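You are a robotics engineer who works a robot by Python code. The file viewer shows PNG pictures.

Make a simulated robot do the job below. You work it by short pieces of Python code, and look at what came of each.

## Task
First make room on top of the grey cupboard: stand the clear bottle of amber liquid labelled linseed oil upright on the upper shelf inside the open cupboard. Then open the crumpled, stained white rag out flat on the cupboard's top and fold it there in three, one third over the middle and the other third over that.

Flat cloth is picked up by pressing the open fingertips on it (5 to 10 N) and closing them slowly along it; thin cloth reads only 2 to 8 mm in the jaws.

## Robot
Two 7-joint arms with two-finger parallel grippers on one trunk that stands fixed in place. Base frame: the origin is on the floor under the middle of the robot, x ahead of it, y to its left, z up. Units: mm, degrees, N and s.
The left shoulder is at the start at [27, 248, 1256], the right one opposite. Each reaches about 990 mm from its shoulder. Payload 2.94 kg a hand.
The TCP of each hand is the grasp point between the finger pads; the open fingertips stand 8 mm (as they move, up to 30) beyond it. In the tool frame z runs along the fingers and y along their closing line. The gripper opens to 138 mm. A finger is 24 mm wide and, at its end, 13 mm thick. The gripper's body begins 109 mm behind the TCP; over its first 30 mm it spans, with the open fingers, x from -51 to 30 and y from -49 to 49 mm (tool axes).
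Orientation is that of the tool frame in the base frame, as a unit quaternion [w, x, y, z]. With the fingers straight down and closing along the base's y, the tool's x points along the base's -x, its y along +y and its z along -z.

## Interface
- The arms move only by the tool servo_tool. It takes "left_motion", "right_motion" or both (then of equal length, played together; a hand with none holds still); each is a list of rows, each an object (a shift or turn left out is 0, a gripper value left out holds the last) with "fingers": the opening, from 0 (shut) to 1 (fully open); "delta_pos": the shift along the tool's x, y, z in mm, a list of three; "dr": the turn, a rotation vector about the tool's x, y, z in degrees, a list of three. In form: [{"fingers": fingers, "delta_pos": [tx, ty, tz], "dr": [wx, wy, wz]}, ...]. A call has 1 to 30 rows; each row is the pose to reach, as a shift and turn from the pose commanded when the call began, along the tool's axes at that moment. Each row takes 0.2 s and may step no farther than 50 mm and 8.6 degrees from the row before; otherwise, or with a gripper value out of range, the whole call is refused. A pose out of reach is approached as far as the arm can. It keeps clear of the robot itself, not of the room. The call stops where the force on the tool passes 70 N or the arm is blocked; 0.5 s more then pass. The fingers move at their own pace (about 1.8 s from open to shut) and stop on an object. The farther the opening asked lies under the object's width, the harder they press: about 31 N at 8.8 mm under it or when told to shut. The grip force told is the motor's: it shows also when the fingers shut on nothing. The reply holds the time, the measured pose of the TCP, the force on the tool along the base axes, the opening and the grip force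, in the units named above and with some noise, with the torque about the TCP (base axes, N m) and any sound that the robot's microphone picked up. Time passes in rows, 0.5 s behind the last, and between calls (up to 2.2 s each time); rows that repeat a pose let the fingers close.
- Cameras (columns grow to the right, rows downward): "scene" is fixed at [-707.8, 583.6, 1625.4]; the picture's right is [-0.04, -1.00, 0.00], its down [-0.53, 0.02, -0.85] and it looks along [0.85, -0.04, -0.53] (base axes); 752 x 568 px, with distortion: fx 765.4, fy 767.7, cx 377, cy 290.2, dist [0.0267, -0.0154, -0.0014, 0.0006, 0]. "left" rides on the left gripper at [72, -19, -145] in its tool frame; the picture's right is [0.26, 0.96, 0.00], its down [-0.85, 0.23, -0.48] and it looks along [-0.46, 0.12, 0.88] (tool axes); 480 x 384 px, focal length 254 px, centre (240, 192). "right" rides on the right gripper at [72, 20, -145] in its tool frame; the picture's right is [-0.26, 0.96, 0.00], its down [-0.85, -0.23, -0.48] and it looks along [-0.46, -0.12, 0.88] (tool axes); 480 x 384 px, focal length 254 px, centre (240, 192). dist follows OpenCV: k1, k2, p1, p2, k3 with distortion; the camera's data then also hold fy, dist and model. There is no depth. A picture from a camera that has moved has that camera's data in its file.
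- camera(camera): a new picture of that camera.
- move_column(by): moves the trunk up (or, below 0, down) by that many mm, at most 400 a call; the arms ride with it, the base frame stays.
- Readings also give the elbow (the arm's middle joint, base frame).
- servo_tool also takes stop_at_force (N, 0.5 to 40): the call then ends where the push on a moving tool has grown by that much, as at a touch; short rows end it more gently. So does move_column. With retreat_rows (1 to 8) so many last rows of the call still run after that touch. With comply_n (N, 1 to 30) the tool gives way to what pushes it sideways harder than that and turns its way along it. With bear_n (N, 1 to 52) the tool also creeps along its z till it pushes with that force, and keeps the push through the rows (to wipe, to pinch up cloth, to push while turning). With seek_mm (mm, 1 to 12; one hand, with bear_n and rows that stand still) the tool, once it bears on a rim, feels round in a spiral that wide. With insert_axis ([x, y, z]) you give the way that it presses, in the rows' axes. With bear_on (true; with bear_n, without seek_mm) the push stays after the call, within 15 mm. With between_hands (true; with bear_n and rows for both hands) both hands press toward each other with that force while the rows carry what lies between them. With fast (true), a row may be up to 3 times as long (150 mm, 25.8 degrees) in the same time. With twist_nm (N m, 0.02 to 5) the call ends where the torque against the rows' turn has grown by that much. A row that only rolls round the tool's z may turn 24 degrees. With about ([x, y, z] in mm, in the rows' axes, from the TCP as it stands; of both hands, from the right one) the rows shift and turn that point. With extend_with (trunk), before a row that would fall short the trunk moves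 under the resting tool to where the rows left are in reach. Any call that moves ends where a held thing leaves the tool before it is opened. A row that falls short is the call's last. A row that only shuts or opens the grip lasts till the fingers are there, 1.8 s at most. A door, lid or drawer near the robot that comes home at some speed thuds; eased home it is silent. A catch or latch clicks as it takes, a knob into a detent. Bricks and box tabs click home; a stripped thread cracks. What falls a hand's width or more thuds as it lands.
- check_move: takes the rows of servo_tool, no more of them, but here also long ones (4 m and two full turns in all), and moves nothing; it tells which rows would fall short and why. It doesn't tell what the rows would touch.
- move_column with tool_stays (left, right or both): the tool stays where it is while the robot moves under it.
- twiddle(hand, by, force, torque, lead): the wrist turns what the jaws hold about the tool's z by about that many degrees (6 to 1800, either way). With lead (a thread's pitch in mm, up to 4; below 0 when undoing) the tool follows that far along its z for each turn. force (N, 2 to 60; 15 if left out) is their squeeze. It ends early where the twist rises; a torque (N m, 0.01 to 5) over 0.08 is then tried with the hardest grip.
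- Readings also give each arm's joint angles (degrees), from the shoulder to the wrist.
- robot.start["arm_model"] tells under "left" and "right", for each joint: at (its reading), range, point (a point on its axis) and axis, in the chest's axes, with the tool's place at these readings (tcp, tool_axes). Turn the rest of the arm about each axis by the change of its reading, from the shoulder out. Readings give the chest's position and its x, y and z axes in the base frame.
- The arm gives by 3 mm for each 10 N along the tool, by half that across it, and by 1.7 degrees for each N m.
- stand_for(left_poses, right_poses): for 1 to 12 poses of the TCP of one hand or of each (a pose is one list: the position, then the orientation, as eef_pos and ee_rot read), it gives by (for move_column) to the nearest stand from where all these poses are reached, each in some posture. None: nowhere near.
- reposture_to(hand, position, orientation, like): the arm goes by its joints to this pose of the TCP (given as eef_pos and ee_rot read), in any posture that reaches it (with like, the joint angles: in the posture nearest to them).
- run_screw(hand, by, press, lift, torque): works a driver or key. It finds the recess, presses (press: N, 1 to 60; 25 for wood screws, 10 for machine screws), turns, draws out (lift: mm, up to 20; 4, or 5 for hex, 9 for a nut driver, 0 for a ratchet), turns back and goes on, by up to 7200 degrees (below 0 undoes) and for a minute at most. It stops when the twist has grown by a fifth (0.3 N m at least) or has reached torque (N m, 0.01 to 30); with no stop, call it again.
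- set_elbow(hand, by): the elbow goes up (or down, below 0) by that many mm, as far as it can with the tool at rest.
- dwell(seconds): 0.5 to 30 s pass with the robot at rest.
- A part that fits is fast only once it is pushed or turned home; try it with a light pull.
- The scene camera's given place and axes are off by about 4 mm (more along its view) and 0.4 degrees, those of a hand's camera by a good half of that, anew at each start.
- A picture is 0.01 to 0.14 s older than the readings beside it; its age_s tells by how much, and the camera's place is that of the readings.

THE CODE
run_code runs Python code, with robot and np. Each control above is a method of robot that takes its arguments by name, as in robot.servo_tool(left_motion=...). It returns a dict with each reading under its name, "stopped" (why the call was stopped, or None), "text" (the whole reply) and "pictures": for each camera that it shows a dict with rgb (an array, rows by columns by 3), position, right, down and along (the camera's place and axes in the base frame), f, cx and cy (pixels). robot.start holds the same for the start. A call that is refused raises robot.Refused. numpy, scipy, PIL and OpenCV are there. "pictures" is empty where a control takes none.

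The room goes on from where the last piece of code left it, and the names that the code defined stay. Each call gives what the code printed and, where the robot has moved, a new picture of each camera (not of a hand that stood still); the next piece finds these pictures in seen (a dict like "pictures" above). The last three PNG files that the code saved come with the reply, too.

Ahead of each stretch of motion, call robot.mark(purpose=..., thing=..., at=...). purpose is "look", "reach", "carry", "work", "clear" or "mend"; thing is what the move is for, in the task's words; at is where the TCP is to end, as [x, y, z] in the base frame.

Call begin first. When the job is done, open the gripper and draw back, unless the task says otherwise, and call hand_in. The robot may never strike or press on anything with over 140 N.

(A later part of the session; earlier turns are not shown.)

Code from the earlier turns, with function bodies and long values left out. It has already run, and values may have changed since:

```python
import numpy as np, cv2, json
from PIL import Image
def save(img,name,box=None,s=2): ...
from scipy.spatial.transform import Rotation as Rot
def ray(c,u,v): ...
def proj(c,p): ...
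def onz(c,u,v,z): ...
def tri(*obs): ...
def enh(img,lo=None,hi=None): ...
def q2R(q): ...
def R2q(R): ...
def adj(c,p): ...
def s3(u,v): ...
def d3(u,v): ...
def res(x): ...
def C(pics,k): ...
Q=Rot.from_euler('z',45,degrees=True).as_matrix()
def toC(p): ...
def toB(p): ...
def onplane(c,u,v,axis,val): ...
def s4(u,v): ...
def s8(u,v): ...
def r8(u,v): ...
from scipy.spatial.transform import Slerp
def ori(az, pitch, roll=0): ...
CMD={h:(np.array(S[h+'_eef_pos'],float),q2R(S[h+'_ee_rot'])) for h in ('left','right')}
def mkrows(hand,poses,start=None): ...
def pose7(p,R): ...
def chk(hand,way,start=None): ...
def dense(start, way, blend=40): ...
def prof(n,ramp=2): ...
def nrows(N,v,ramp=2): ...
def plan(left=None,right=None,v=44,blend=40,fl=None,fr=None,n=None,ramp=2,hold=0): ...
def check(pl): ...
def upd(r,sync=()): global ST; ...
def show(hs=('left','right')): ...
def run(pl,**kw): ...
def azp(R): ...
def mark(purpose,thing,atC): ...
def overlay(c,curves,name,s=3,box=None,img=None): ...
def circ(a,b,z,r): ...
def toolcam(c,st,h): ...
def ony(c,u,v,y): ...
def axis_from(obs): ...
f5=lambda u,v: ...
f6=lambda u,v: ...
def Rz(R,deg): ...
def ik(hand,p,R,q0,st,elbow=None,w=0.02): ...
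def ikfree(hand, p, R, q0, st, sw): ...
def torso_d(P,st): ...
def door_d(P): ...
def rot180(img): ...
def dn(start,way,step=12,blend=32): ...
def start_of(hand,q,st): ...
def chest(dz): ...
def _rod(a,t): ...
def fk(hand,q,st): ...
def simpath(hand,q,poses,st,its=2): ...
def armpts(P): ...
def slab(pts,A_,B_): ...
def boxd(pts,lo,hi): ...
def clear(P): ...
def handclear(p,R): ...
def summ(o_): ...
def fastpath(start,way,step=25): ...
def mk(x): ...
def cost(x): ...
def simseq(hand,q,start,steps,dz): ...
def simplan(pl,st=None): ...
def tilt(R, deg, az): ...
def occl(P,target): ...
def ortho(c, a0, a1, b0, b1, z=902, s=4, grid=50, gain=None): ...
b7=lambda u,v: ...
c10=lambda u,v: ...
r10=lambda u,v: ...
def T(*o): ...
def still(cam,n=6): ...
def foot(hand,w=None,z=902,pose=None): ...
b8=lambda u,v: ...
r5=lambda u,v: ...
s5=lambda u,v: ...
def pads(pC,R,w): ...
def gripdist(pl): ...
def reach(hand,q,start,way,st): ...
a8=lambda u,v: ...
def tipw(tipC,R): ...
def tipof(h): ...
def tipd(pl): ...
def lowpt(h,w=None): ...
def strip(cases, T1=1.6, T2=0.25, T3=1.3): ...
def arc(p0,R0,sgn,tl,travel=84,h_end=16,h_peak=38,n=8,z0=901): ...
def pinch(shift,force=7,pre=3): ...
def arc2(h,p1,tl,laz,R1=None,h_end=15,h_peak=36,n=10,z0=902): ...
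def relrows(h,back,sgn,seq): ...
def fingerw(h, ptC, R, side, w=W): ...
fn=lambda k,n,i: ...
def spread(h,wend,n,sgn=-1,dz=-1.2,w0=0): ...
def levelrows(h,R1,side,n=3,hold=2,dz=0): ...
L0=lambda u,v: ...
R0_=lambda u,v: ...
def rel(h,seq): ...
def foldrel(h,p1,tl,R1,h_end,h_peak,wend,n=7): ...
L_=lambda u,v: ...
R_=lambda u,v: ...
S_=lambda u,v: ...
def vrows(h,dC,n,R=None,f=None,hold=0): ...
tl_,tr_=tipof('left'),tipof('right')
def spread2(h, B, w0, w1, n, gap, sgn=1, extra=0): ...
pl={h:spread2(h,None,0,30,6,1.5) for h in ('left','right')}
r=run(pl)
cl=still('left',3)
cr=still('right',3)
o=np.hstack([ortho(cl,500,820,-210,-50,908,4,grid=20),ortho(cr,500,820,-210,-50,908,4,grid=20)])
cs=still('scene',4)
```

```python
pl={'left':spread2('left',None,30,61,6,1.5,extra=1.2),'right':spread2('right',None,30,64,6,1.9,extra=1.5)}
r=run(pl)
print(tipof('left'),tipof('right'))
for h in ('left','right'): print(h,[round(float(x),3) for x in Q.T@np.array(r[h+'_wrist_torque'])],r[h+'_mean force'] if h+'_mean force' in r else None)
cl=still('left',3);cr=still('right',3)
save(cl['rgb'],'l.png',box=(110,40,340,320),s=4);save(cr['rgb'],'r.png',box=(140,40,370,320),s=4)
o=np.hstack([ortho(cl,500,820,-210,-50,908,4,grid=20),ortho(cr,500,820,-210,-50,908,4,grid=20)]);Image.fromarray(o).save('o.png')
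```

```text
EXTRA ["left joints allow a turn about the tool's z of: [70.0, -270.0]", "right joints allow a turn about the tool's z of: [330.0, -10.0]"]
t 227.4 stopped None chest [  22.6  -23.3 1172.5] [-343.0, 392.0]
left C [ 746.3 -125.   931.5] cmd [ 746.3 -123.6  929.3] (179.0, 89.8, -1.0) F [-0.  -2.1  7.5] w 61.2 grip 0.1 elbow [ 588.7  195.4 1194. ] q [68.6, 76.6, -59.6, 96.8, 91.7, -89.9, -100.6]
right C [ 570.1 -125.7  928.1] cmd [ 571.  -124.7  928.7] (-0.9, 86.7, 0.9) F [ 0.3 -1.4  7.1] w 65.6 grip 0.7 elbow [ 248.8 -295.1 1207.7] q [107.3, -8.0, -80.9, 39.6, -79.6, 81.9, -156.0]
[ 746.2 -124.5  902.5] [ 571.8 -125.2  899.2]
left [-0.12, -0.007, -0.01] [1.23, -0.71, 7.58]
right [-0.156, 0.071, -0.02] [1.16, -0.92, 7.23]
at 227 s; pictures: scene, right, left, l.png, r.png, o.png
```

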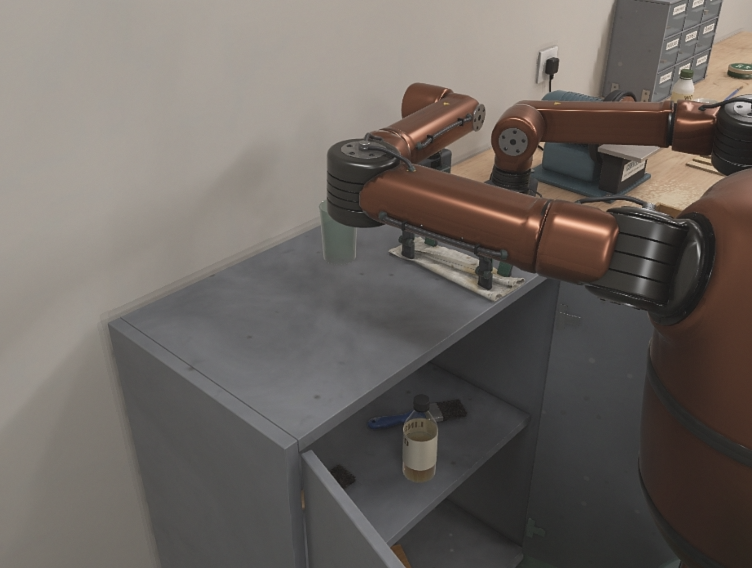

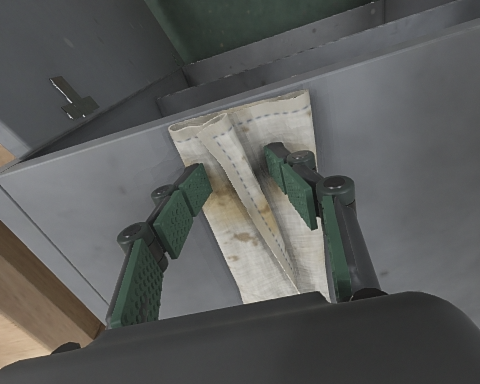

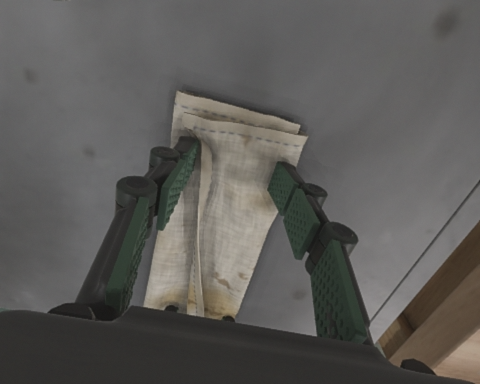

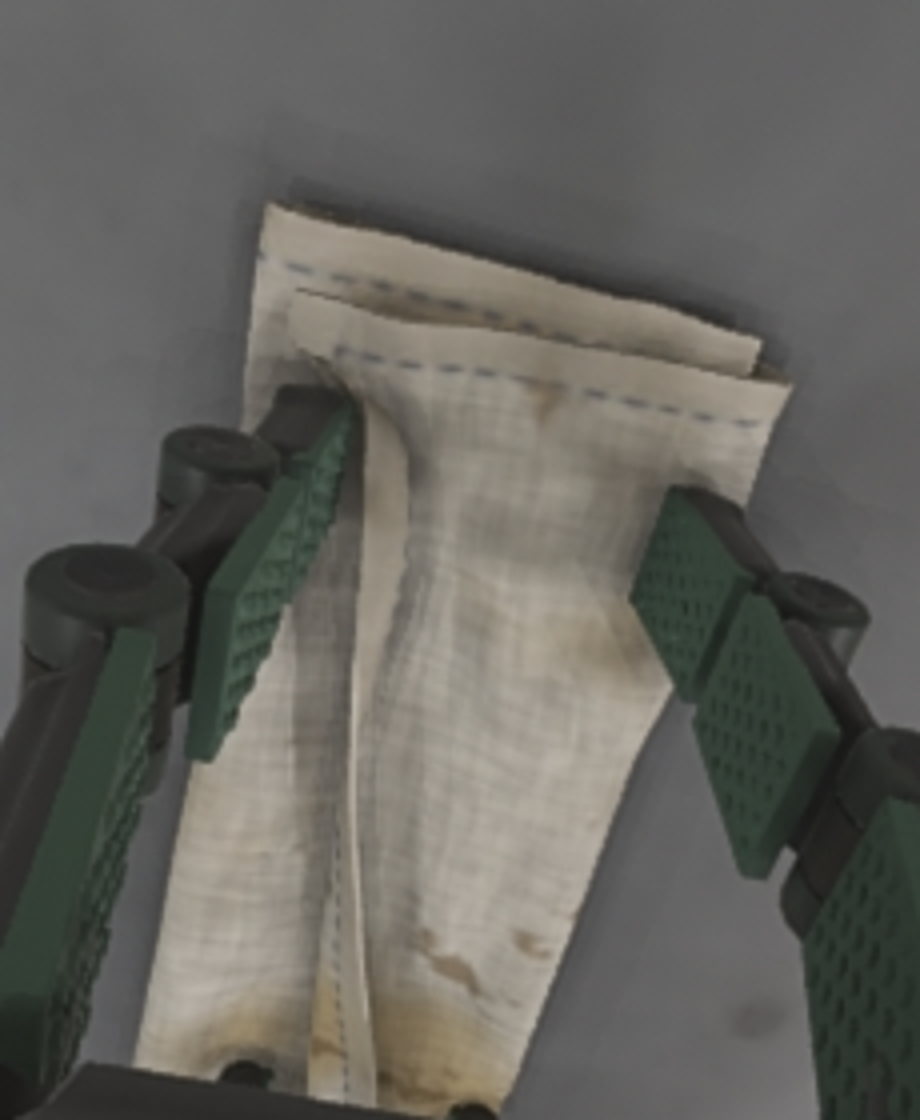

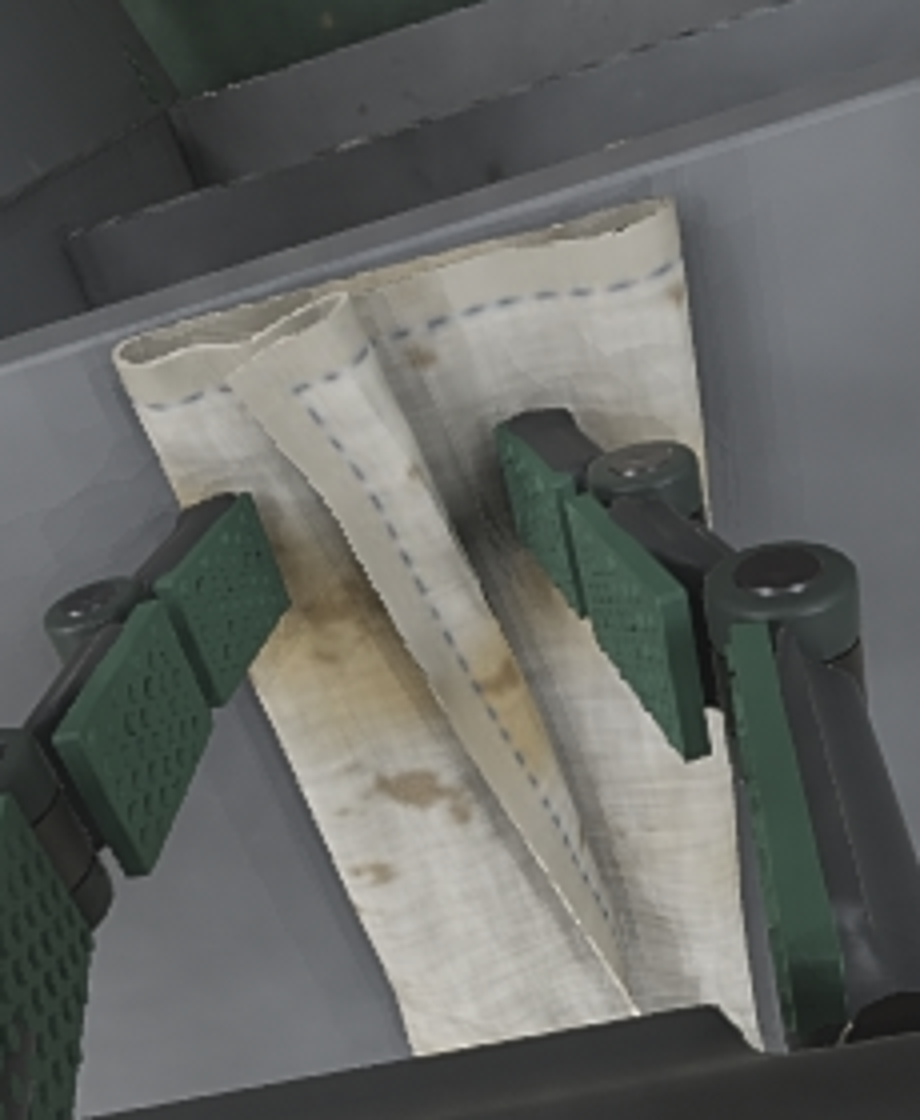

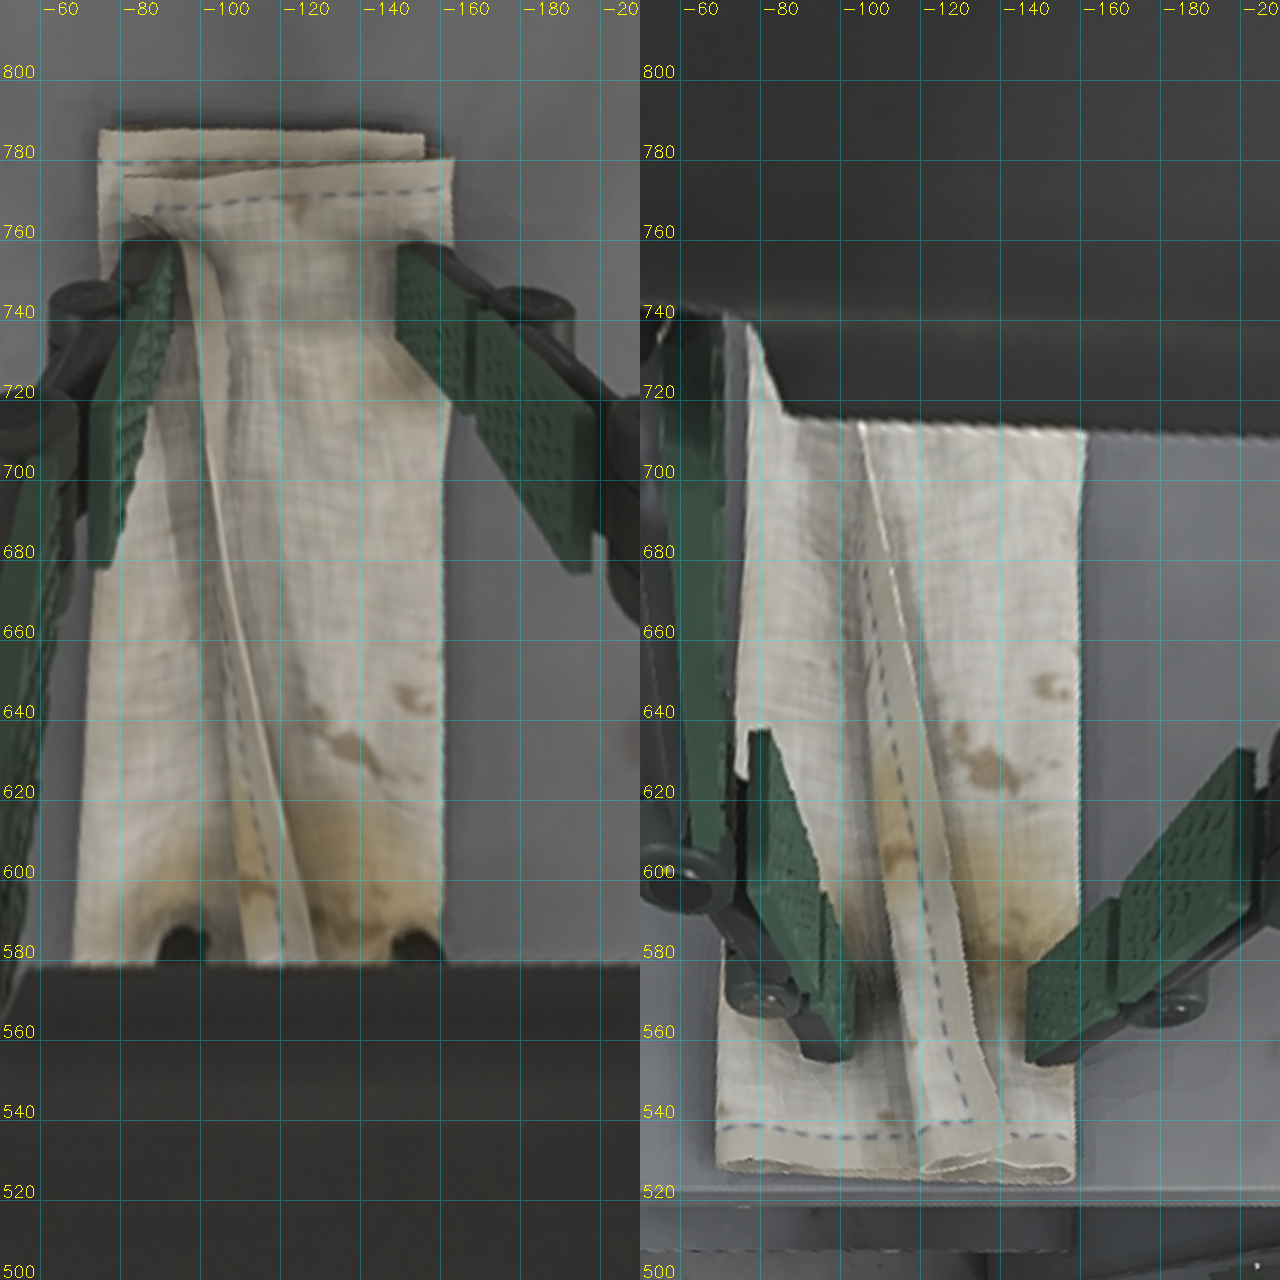

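```python
BL=ori(-181,90);BR=ori(3,86)
RL11=tilt(BL,5,89);RR11=tilt(BR,5,91)
upd({},['left','right'])
tl_,tr_=tipof('left'),tipof('right')
mark('mend','rag: lay the raised edge of the top third flat',(728,-129,945))
def fing(k,n,i): return None if k<2 else 0
pl=plan(left=[tipw(tl_+[0,0,36],CMD['left'][1]),tipw((733,-126,942),RL11),tipw((728,-126.5,936),RL11)],right=[tipw(tr_+[0,0,40],CMD['right'][1]),tipw((578,-142,943),RR11),tipw((581,-147,936),RR11)],v=16,blend=10,fl=fing,fr=fing,hold=1)
for h in pl: print([ (toC(p+29*R[:,2]).round(1).tolist(),f) for p,R,f in pl[h]])
print(check(pl)); simplan(pl)
```

```text
[([746.2, -124.5, 906.3], None), ([746.2, -124.5, 913.8], None), ([746.2, -124.5, 925.2], 0), ([745.2, -124.6, 935.0], 0), ([741.0, -125.1, 939.8], 0), ([734.7, -125.8, 940.4], 0), ([730.4, -126.3, 938.8], 0), ([728.0, -126.5, 936.0], 0), ([728.0, -126.5, 936.0], 0)]
[([571.8, -125.2, 903.8], None), ([571.8, -125.2, 913.2], None), ([571.8, -125.2, 927.2], 0), ([572.5, -127.1, 937.9], 0), ([574.8, -133.1, 940.9], 0), ([577.4, -140.0, 941.7], 0), ([579.6, -144.7, 939.3], 0), ([581.0, -147.0, 936.0], 0), ([581.0, -147.0, 936.0], 0)]
(9, 'every row is in reach')
left {'clear': 217, 'torso': 460, 'err': np.float64(0.0), 'q': array([ 72.8,  75.5, -59.8,  98.1,  93.1, -96.8, -97.1]), 'elbow': array([ 594.4,  181.7, 1207.1])} hand 0
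right {'clear': 214, 'torso': 256, 'err': np.float64(0.0), 'q': array([ 107.4,   -4.4,  -77.7,   38.6,  -77.3,   83.1, -164.2]), 'elbow': array([ 245.6, -317.3, 1220.3])} hand -2
at 227 s; pictures: scene
```

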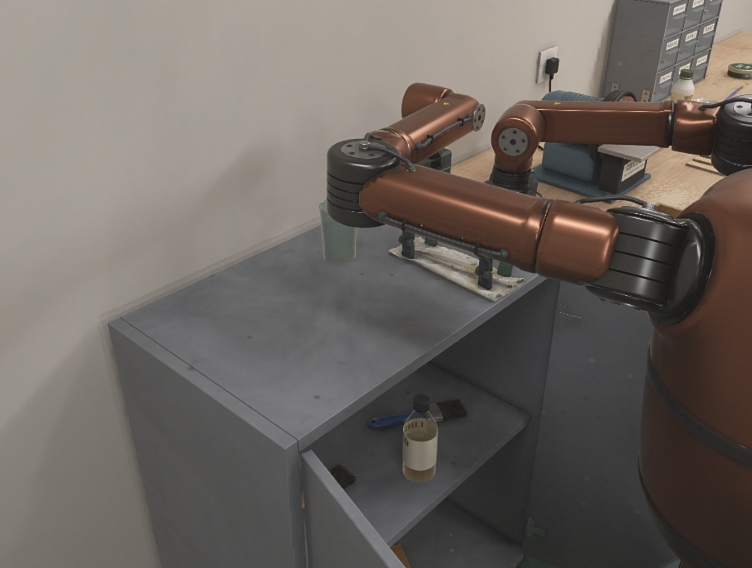

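```python
BR=ori(1,86);RR11=tilt(BR,5,91)
def fing(k,n,i): return None if k<4 else 0
pl=plan(left=[tipw(tl_+[0,0,38],CMD['left'][1]),tipw((733,-126,943),RL11),tipw((728,-126.5,936),RL11)],right=[tipw(tr_+[0,0,42],CMD['right'][1]),tipw((578,-142,944),RR11),tipw((581,-147,936),RR11)],v=16,blend=10,fl=fing,fr=fing,hold=1)
print(check(pl))
r=run(pl)
upd({},['left','right'])
print(tipof('left'),tipof('right'))
cl=still('left');cr=still('right');cs=still('scene')
save(cs['rgb'],'s.png',box=(380,220,540,310),s=8)
o=np.hstack([ortho(cl,500,820,-210,-50,910,4,grid=20),ortho(cr,500,820,-210,-50,910,4,grid=20)]);Image.fromarray(o).save('o.png')
overlay(cl,foot('left',z=910),'l.png',s=4,box=(130,50,330,330));overlay(cr,foot('right',z=910),'r.png',s=4,box=(160,50,360,330))
Image.fromarray(np.hstack([np.array(Image.open('l.png')),np.array(Image.open('r.png'))])).save('l.png')
save(cs['rgb'],'s.png',box=(380,220,540,310),s=8);Image.fromarray(o).save('o.png')
```

```text
(8, 'every row is in reach')
EXTRA ["left joints allow a turn about the tool's z of: [70.0, -270.0]", "right joints allow a turn about the tool's z of: [340.0, -10.0]"]
t 229.7 stopped None chest [  23.9  -23.3 1171.1] [-343.0, 392.0]
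left C [ 729.  -126.7  958.3] cmd [ 729.  -126.7  958.3] (178.5, 90.1, -5.6) F [-1.1  0.6 -0.1] w 0.0 grip 24.1 elbow [ 597.8  180.5 1201.5] q [72.3, 75.3, -59.6, 98.5, 92.4, -97.2, -97.2]
right C [ 580.3 -148.9  961.5] cmd [ 579.  -149.6  964.8] (0.6, 86.5, 5.4) F [-0.3  0.   0.1] w 0.0 grip 24.5 elbow [ 246.7 -319.1 1217.7] q [107.3, -4.4, -77.8, 38.5, -77.0, 83.2, -162.0]
[ 729.2 -123.9  929.4] [ 582.  -146.2  932.7]
at 230 s; pictures: scene, right, left, l.png, s.png, o.png
```

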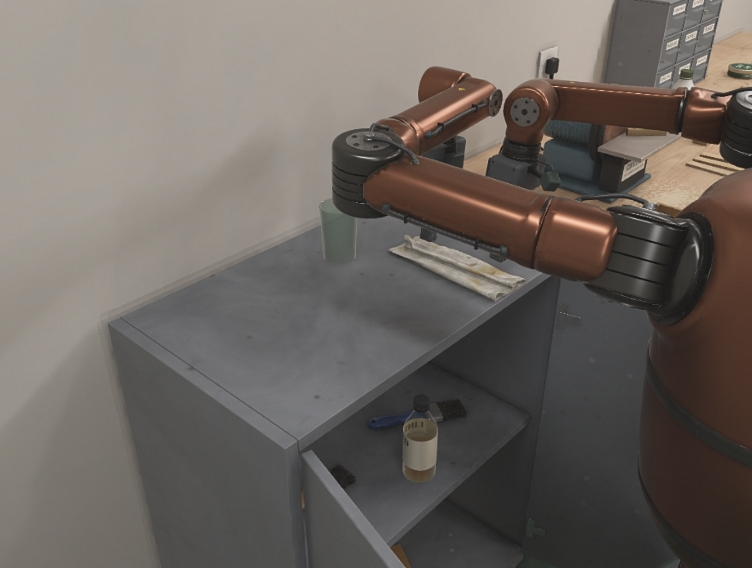

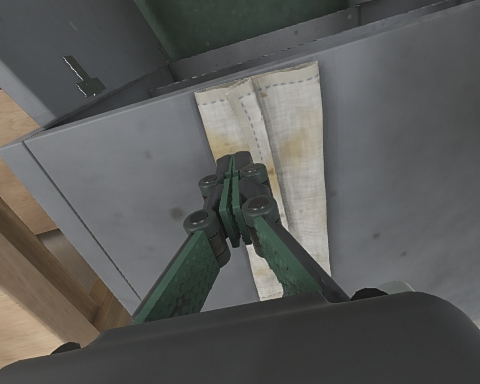

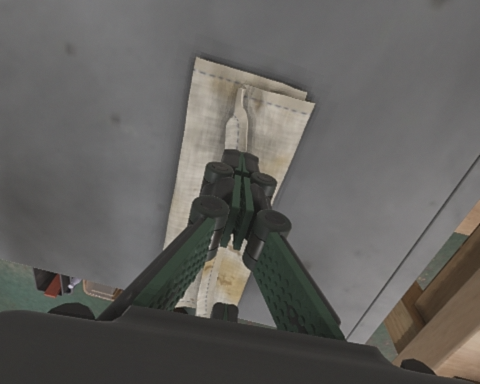

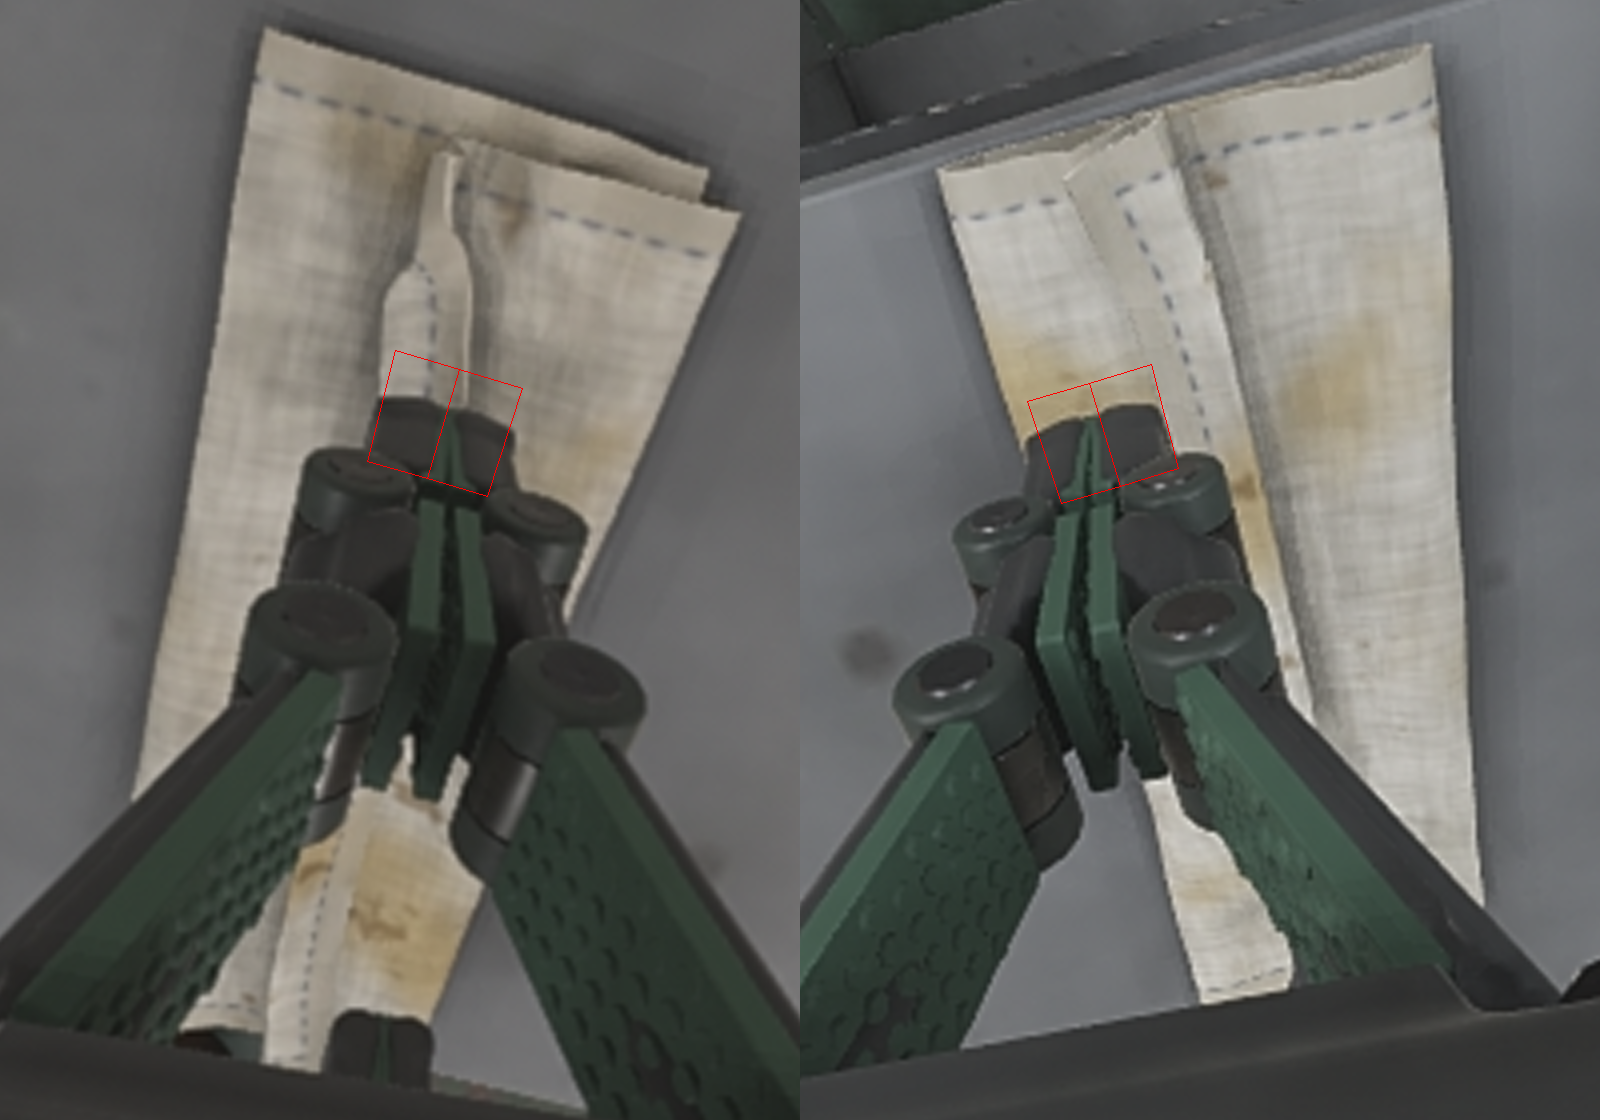

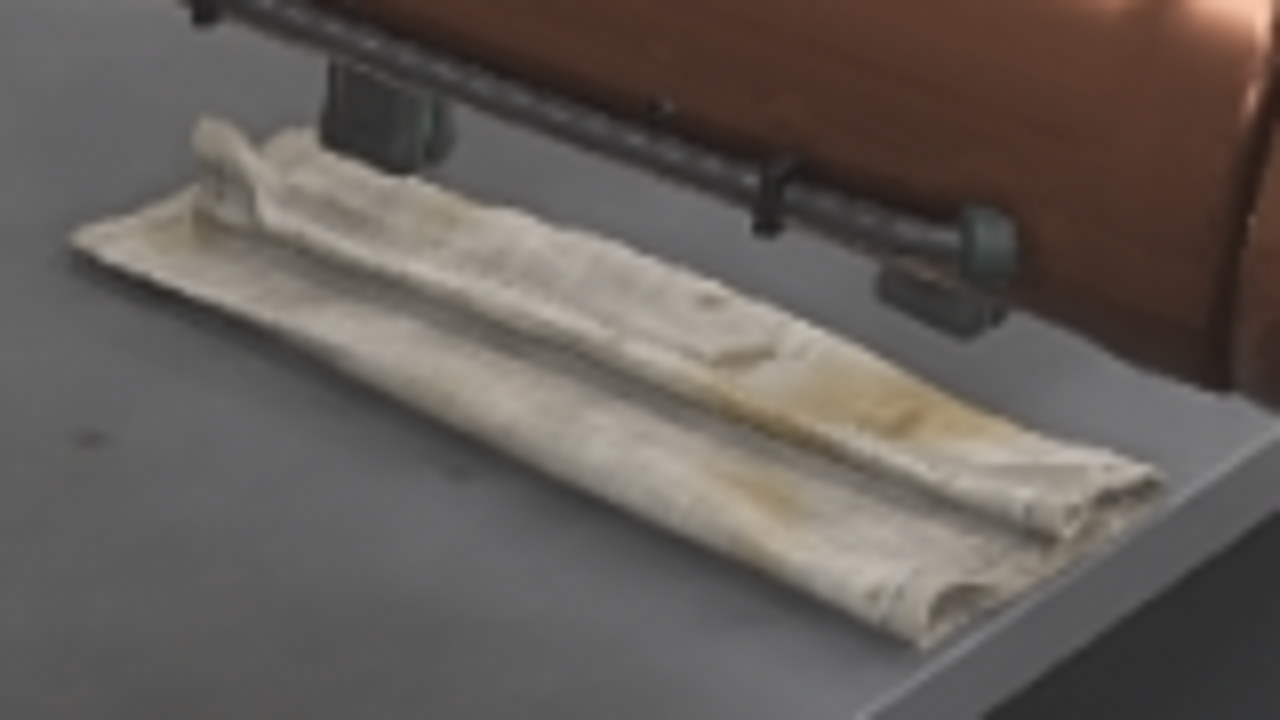

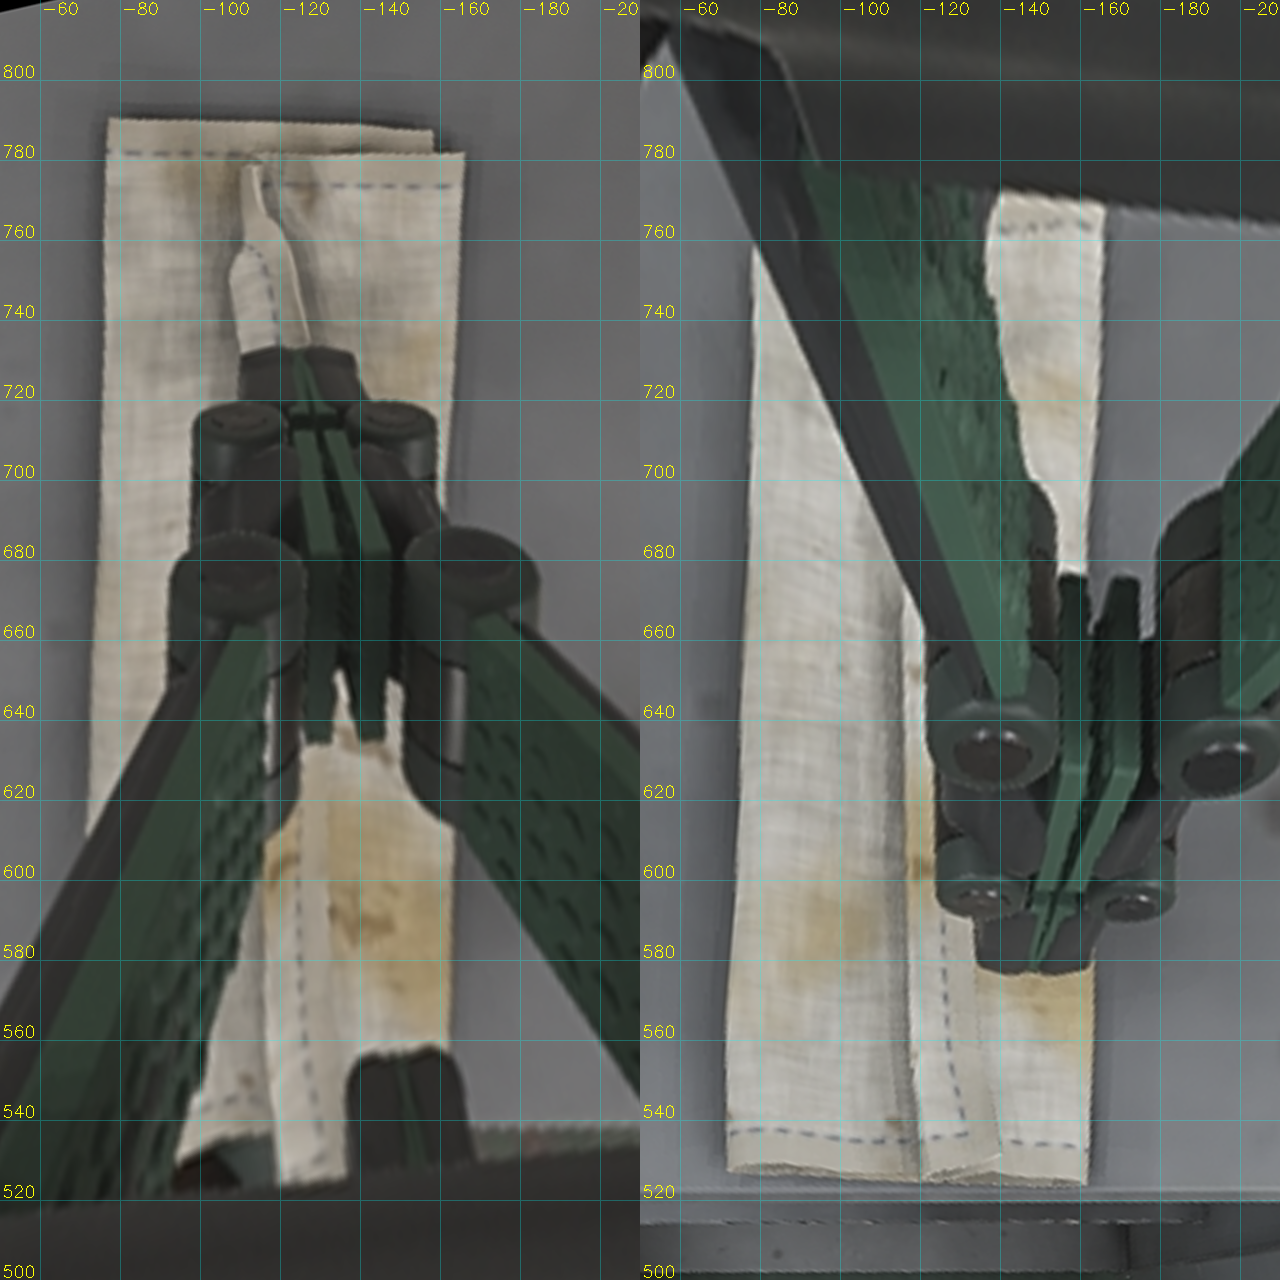

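```python
RL12=tilt(ori(-180,90),5.5,90);RR12=tilt(ori(1,86),5.5,91)
mark('mend','rag: lay the raised edge of the top third flat',(738,-148,931))
pl=plan(left=[tipw((736,-144,929),RL12),tipw((738,-145.5,918),RL12),tipw((738,-145,904.5),RL12)],right=[tipw((580,-150.5,922),RR12),tipw((580,-150,904.5),RR12)],v=11,blend=8)
print(check(pl))
r=run(pl)
print(tipof('left'),tipof('right'))
r=run({h:[(CMD[h][0],CMD[h][1],None)]*4 for h in ('left','right')},bear_n=4)
print(tipof('left'),tipof('right'))
for h in ('left','right'): print(h,[round(float(x),3) for x in Q.T@np.array(r[h+'_wrist_torque'])],r[h+'_mean force'] if h+'_mean force' in r else None)
cl=still('left',3);cr=still('right',3);cs=still('scene',3)
def both(boxl=(130,50,330,330),boxr=(160,50,360,330),s=4):
    a=Image.fromarray(cl['rgb']).crop(boxl);b=Image.fromarray(cr['rgb']).crop(boxr)
    Image.fromarray(np.hstack([np.array(x.resize((x.width*s,x.height*s),Image.BICUBIC)) for x in (a,b)])).save('l.png')
both();save(cs['rgb'],'s.png',box=(380,220,540,310),s=8)
```

```text
(7, 'every row is in reach')
EXTRA ["left joints allow a turn about the tool's z of: [70.0, -270.0]", "right joints allow a turn about the tool's z of: [340.0, -10.0]"]
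t 231.4 stopped None chest [  24.   -23.3 1171.1] [-343.0, 392.0]
left C [ 738.4 -147.6  934.5] cmd [ 738.  -147.8  933.4] (-179.8, 89.9, -5.5) F [-0.2  0.4 -0.2] w 0.0 grip 24.9 elbow [ 600.3  159.  1185.2] q [71.7, 71.2, -60.5, 94.0, 90.0, -95.8, -96.7]
right C [ 578.1 -151.9  932.9] cmd [ 578.  -152.8  933.3] (1.3, 86.0, 5.5) F [-0.6  0.7 -0.9] w 0.0 grip 24.8 elbow [ 243.6 -327.7 1204.5] q [104.5, -3.9, -79.0, 40.5, -78.3, 80.6, -162.1]
[ 738.4 -144.8  905.6] [ 580.1 -149.1  904.1]
EXTRA ["left joints allow a turn about the tool's z of: [70.0, -270.0]", "right joints allow a turn about the tool's z of: [330.0, -10.0]"]
t 232.5 stopped None chest [  23.3  -23.2 1171.2] [-343.0, 392.0]
left C [ 737.4 -147.9  929.2] cmd [ 737.4 -147.9  929.2] (-179.9, 90.0, -5.2) F [ 0.3 -0.   2.6] w 0.0 grip 24.8 elbow [ 599.   161.  1186.4] q [71.2, 71.1, -60.6, 94.1, 89.7, -95.2, -96.7]
right C [ 577.4 -152.5  929.7] cmd [ 577.4 -152.5  929.7] (1.3, 86.0, 5.5) F [-0.2  0.1  1.8] w 0.0 grip 24.5 elbow [ 244.4 -323.7 1199.9] q [104.2, -4.2, -79.1, 40.2, -78.4, 80.3, -162.1]
[ 737.4 -145.3  900.3] [ 579.4 -149.6  900.9]
left [-0.035, -0.021, -0.01] [0.28, 0.02, 0.35]
right [0.014, 0.014, 0.01] [0.21, 0.16, 0.27]
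at 233 s; pictures: scene, right, left, l.png, s.png
```

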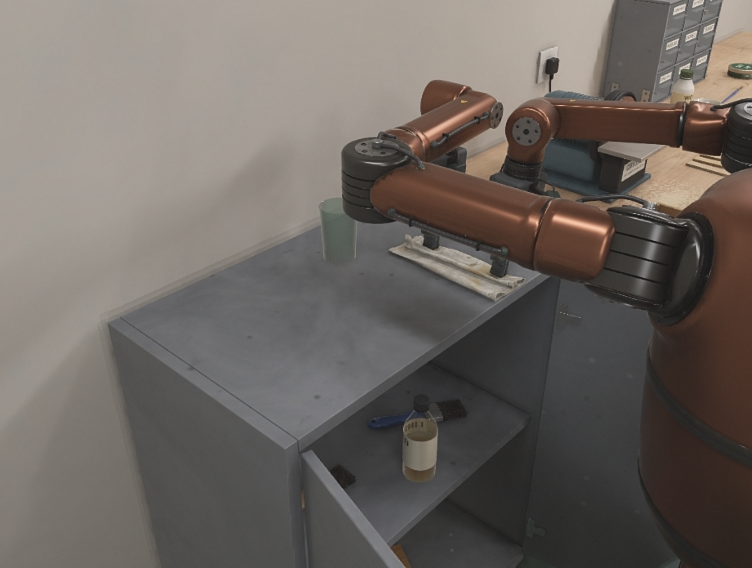

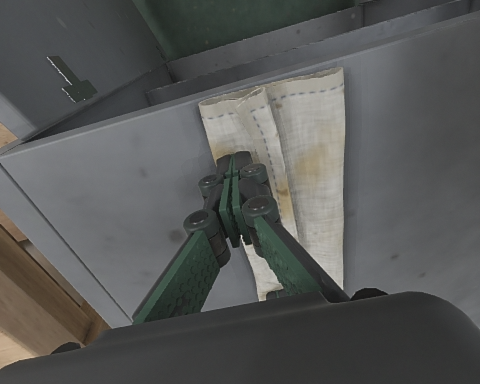

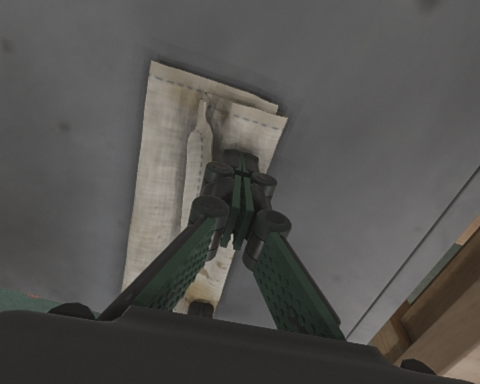

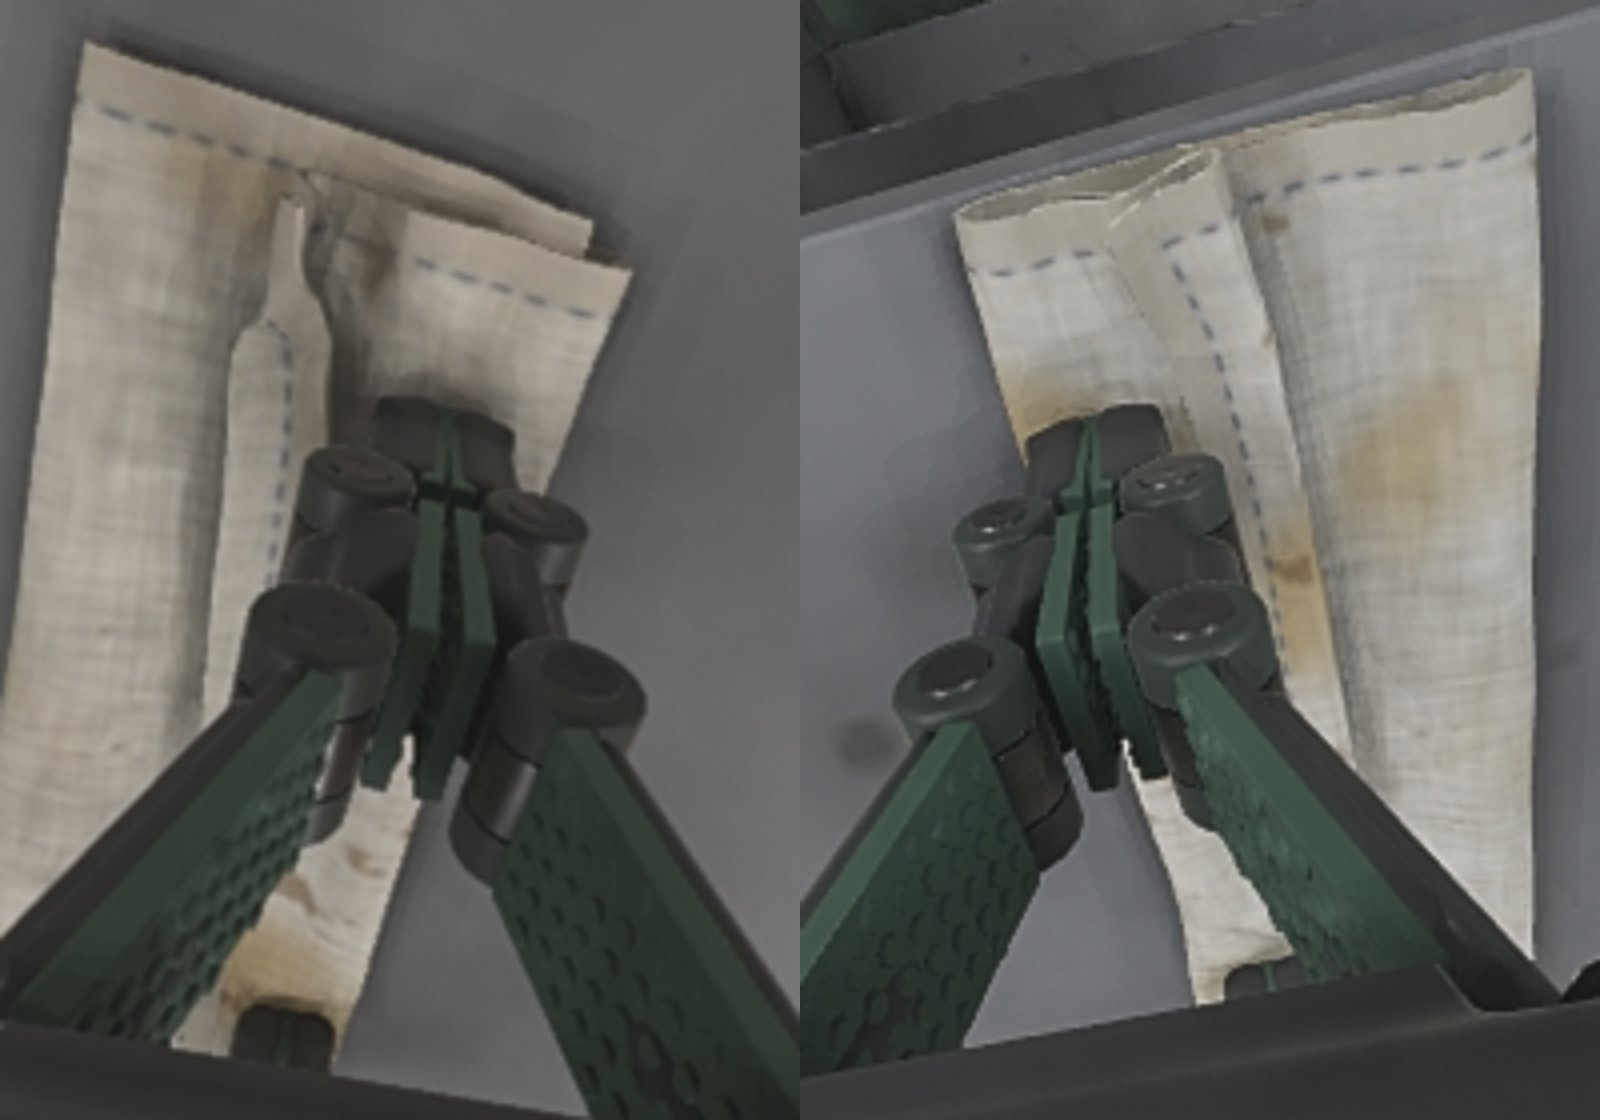

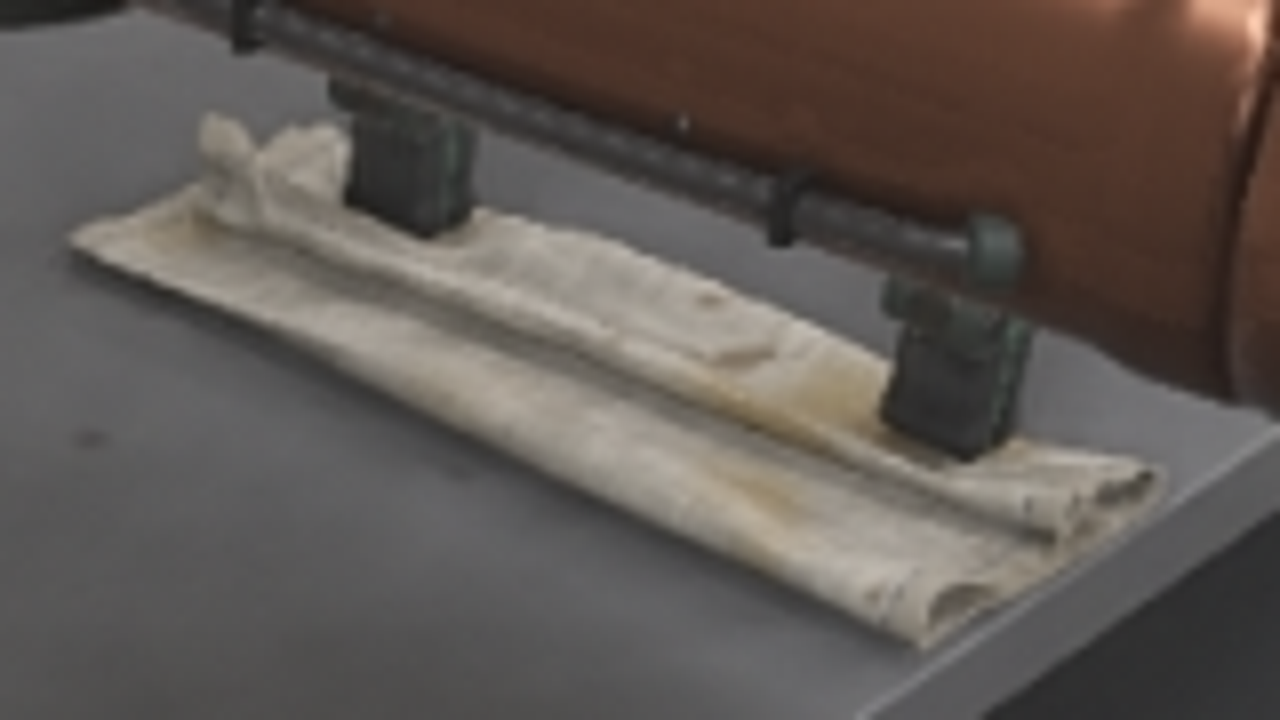

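```python
pl={'left':spread('left',22,4,sgn=1,dz=-0.2),'right':spread('right',22,4,sgn=1,dz=-0.5)}
r=run(pl)
print(tipof('left'),tipof('right'))
for h in ('left','right'): print(h,[round(float(x),3) for x in Q.T@np.array(r[h+'_wrist_torque'])],r[h+'_mean force'] if h+'_mean force' in r else None)
cl=still('left',3);cr=still('right',3);cs=still('scene',3)
both();save(cs['rgb'],'s.png',box=(380,220,540,310),s=8)
```

```text
EXTRA ["left joints allow a turn about the tool's z of: [70.0, -270.0]", "right joints allow a turn about the tool's z of: [330.0, -10.0]"]
t 234.4 stopped None chest [  22.6  -22.1 1172.8] [-343.0, 392.0]
left C [ 736.9 -136.1  932.2] cmd [ 737.4 -137.   930. ] (180.0, 90.0, -5.1) F [-1.4 -0.1  4.5] w 21.7 grip 0.2 elbow [ 599.4  170.9 1189. ] q [70.5, 72.7, -60.1, 95.4, 90.2, -95.0, -97.1]
right C [ 577.3 -142.3  931.1] cmd [ 577.2 -141.5  930.3] (1.3, 85.6, 5.0) F [ 0.4 -0.4  7.8] w 21.7 grip 0.2 elbow [ 246.5 -320.  1201.7] q [104.9, -5.0, -79.2, 40.5, -78.7, 80.2, -160.9]
[ 736.9 -133.5  903.3] [ 579.4 -139.7  902.3]
left [-0.028, 0.028, 0.03] [-0.44, -1.07, 4.28]
right [-0.106, 0.049, -0.02] [0.76, -0.33, 6.98]
at 234 s; pictures: scene, right, left, l.png, s.png
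```

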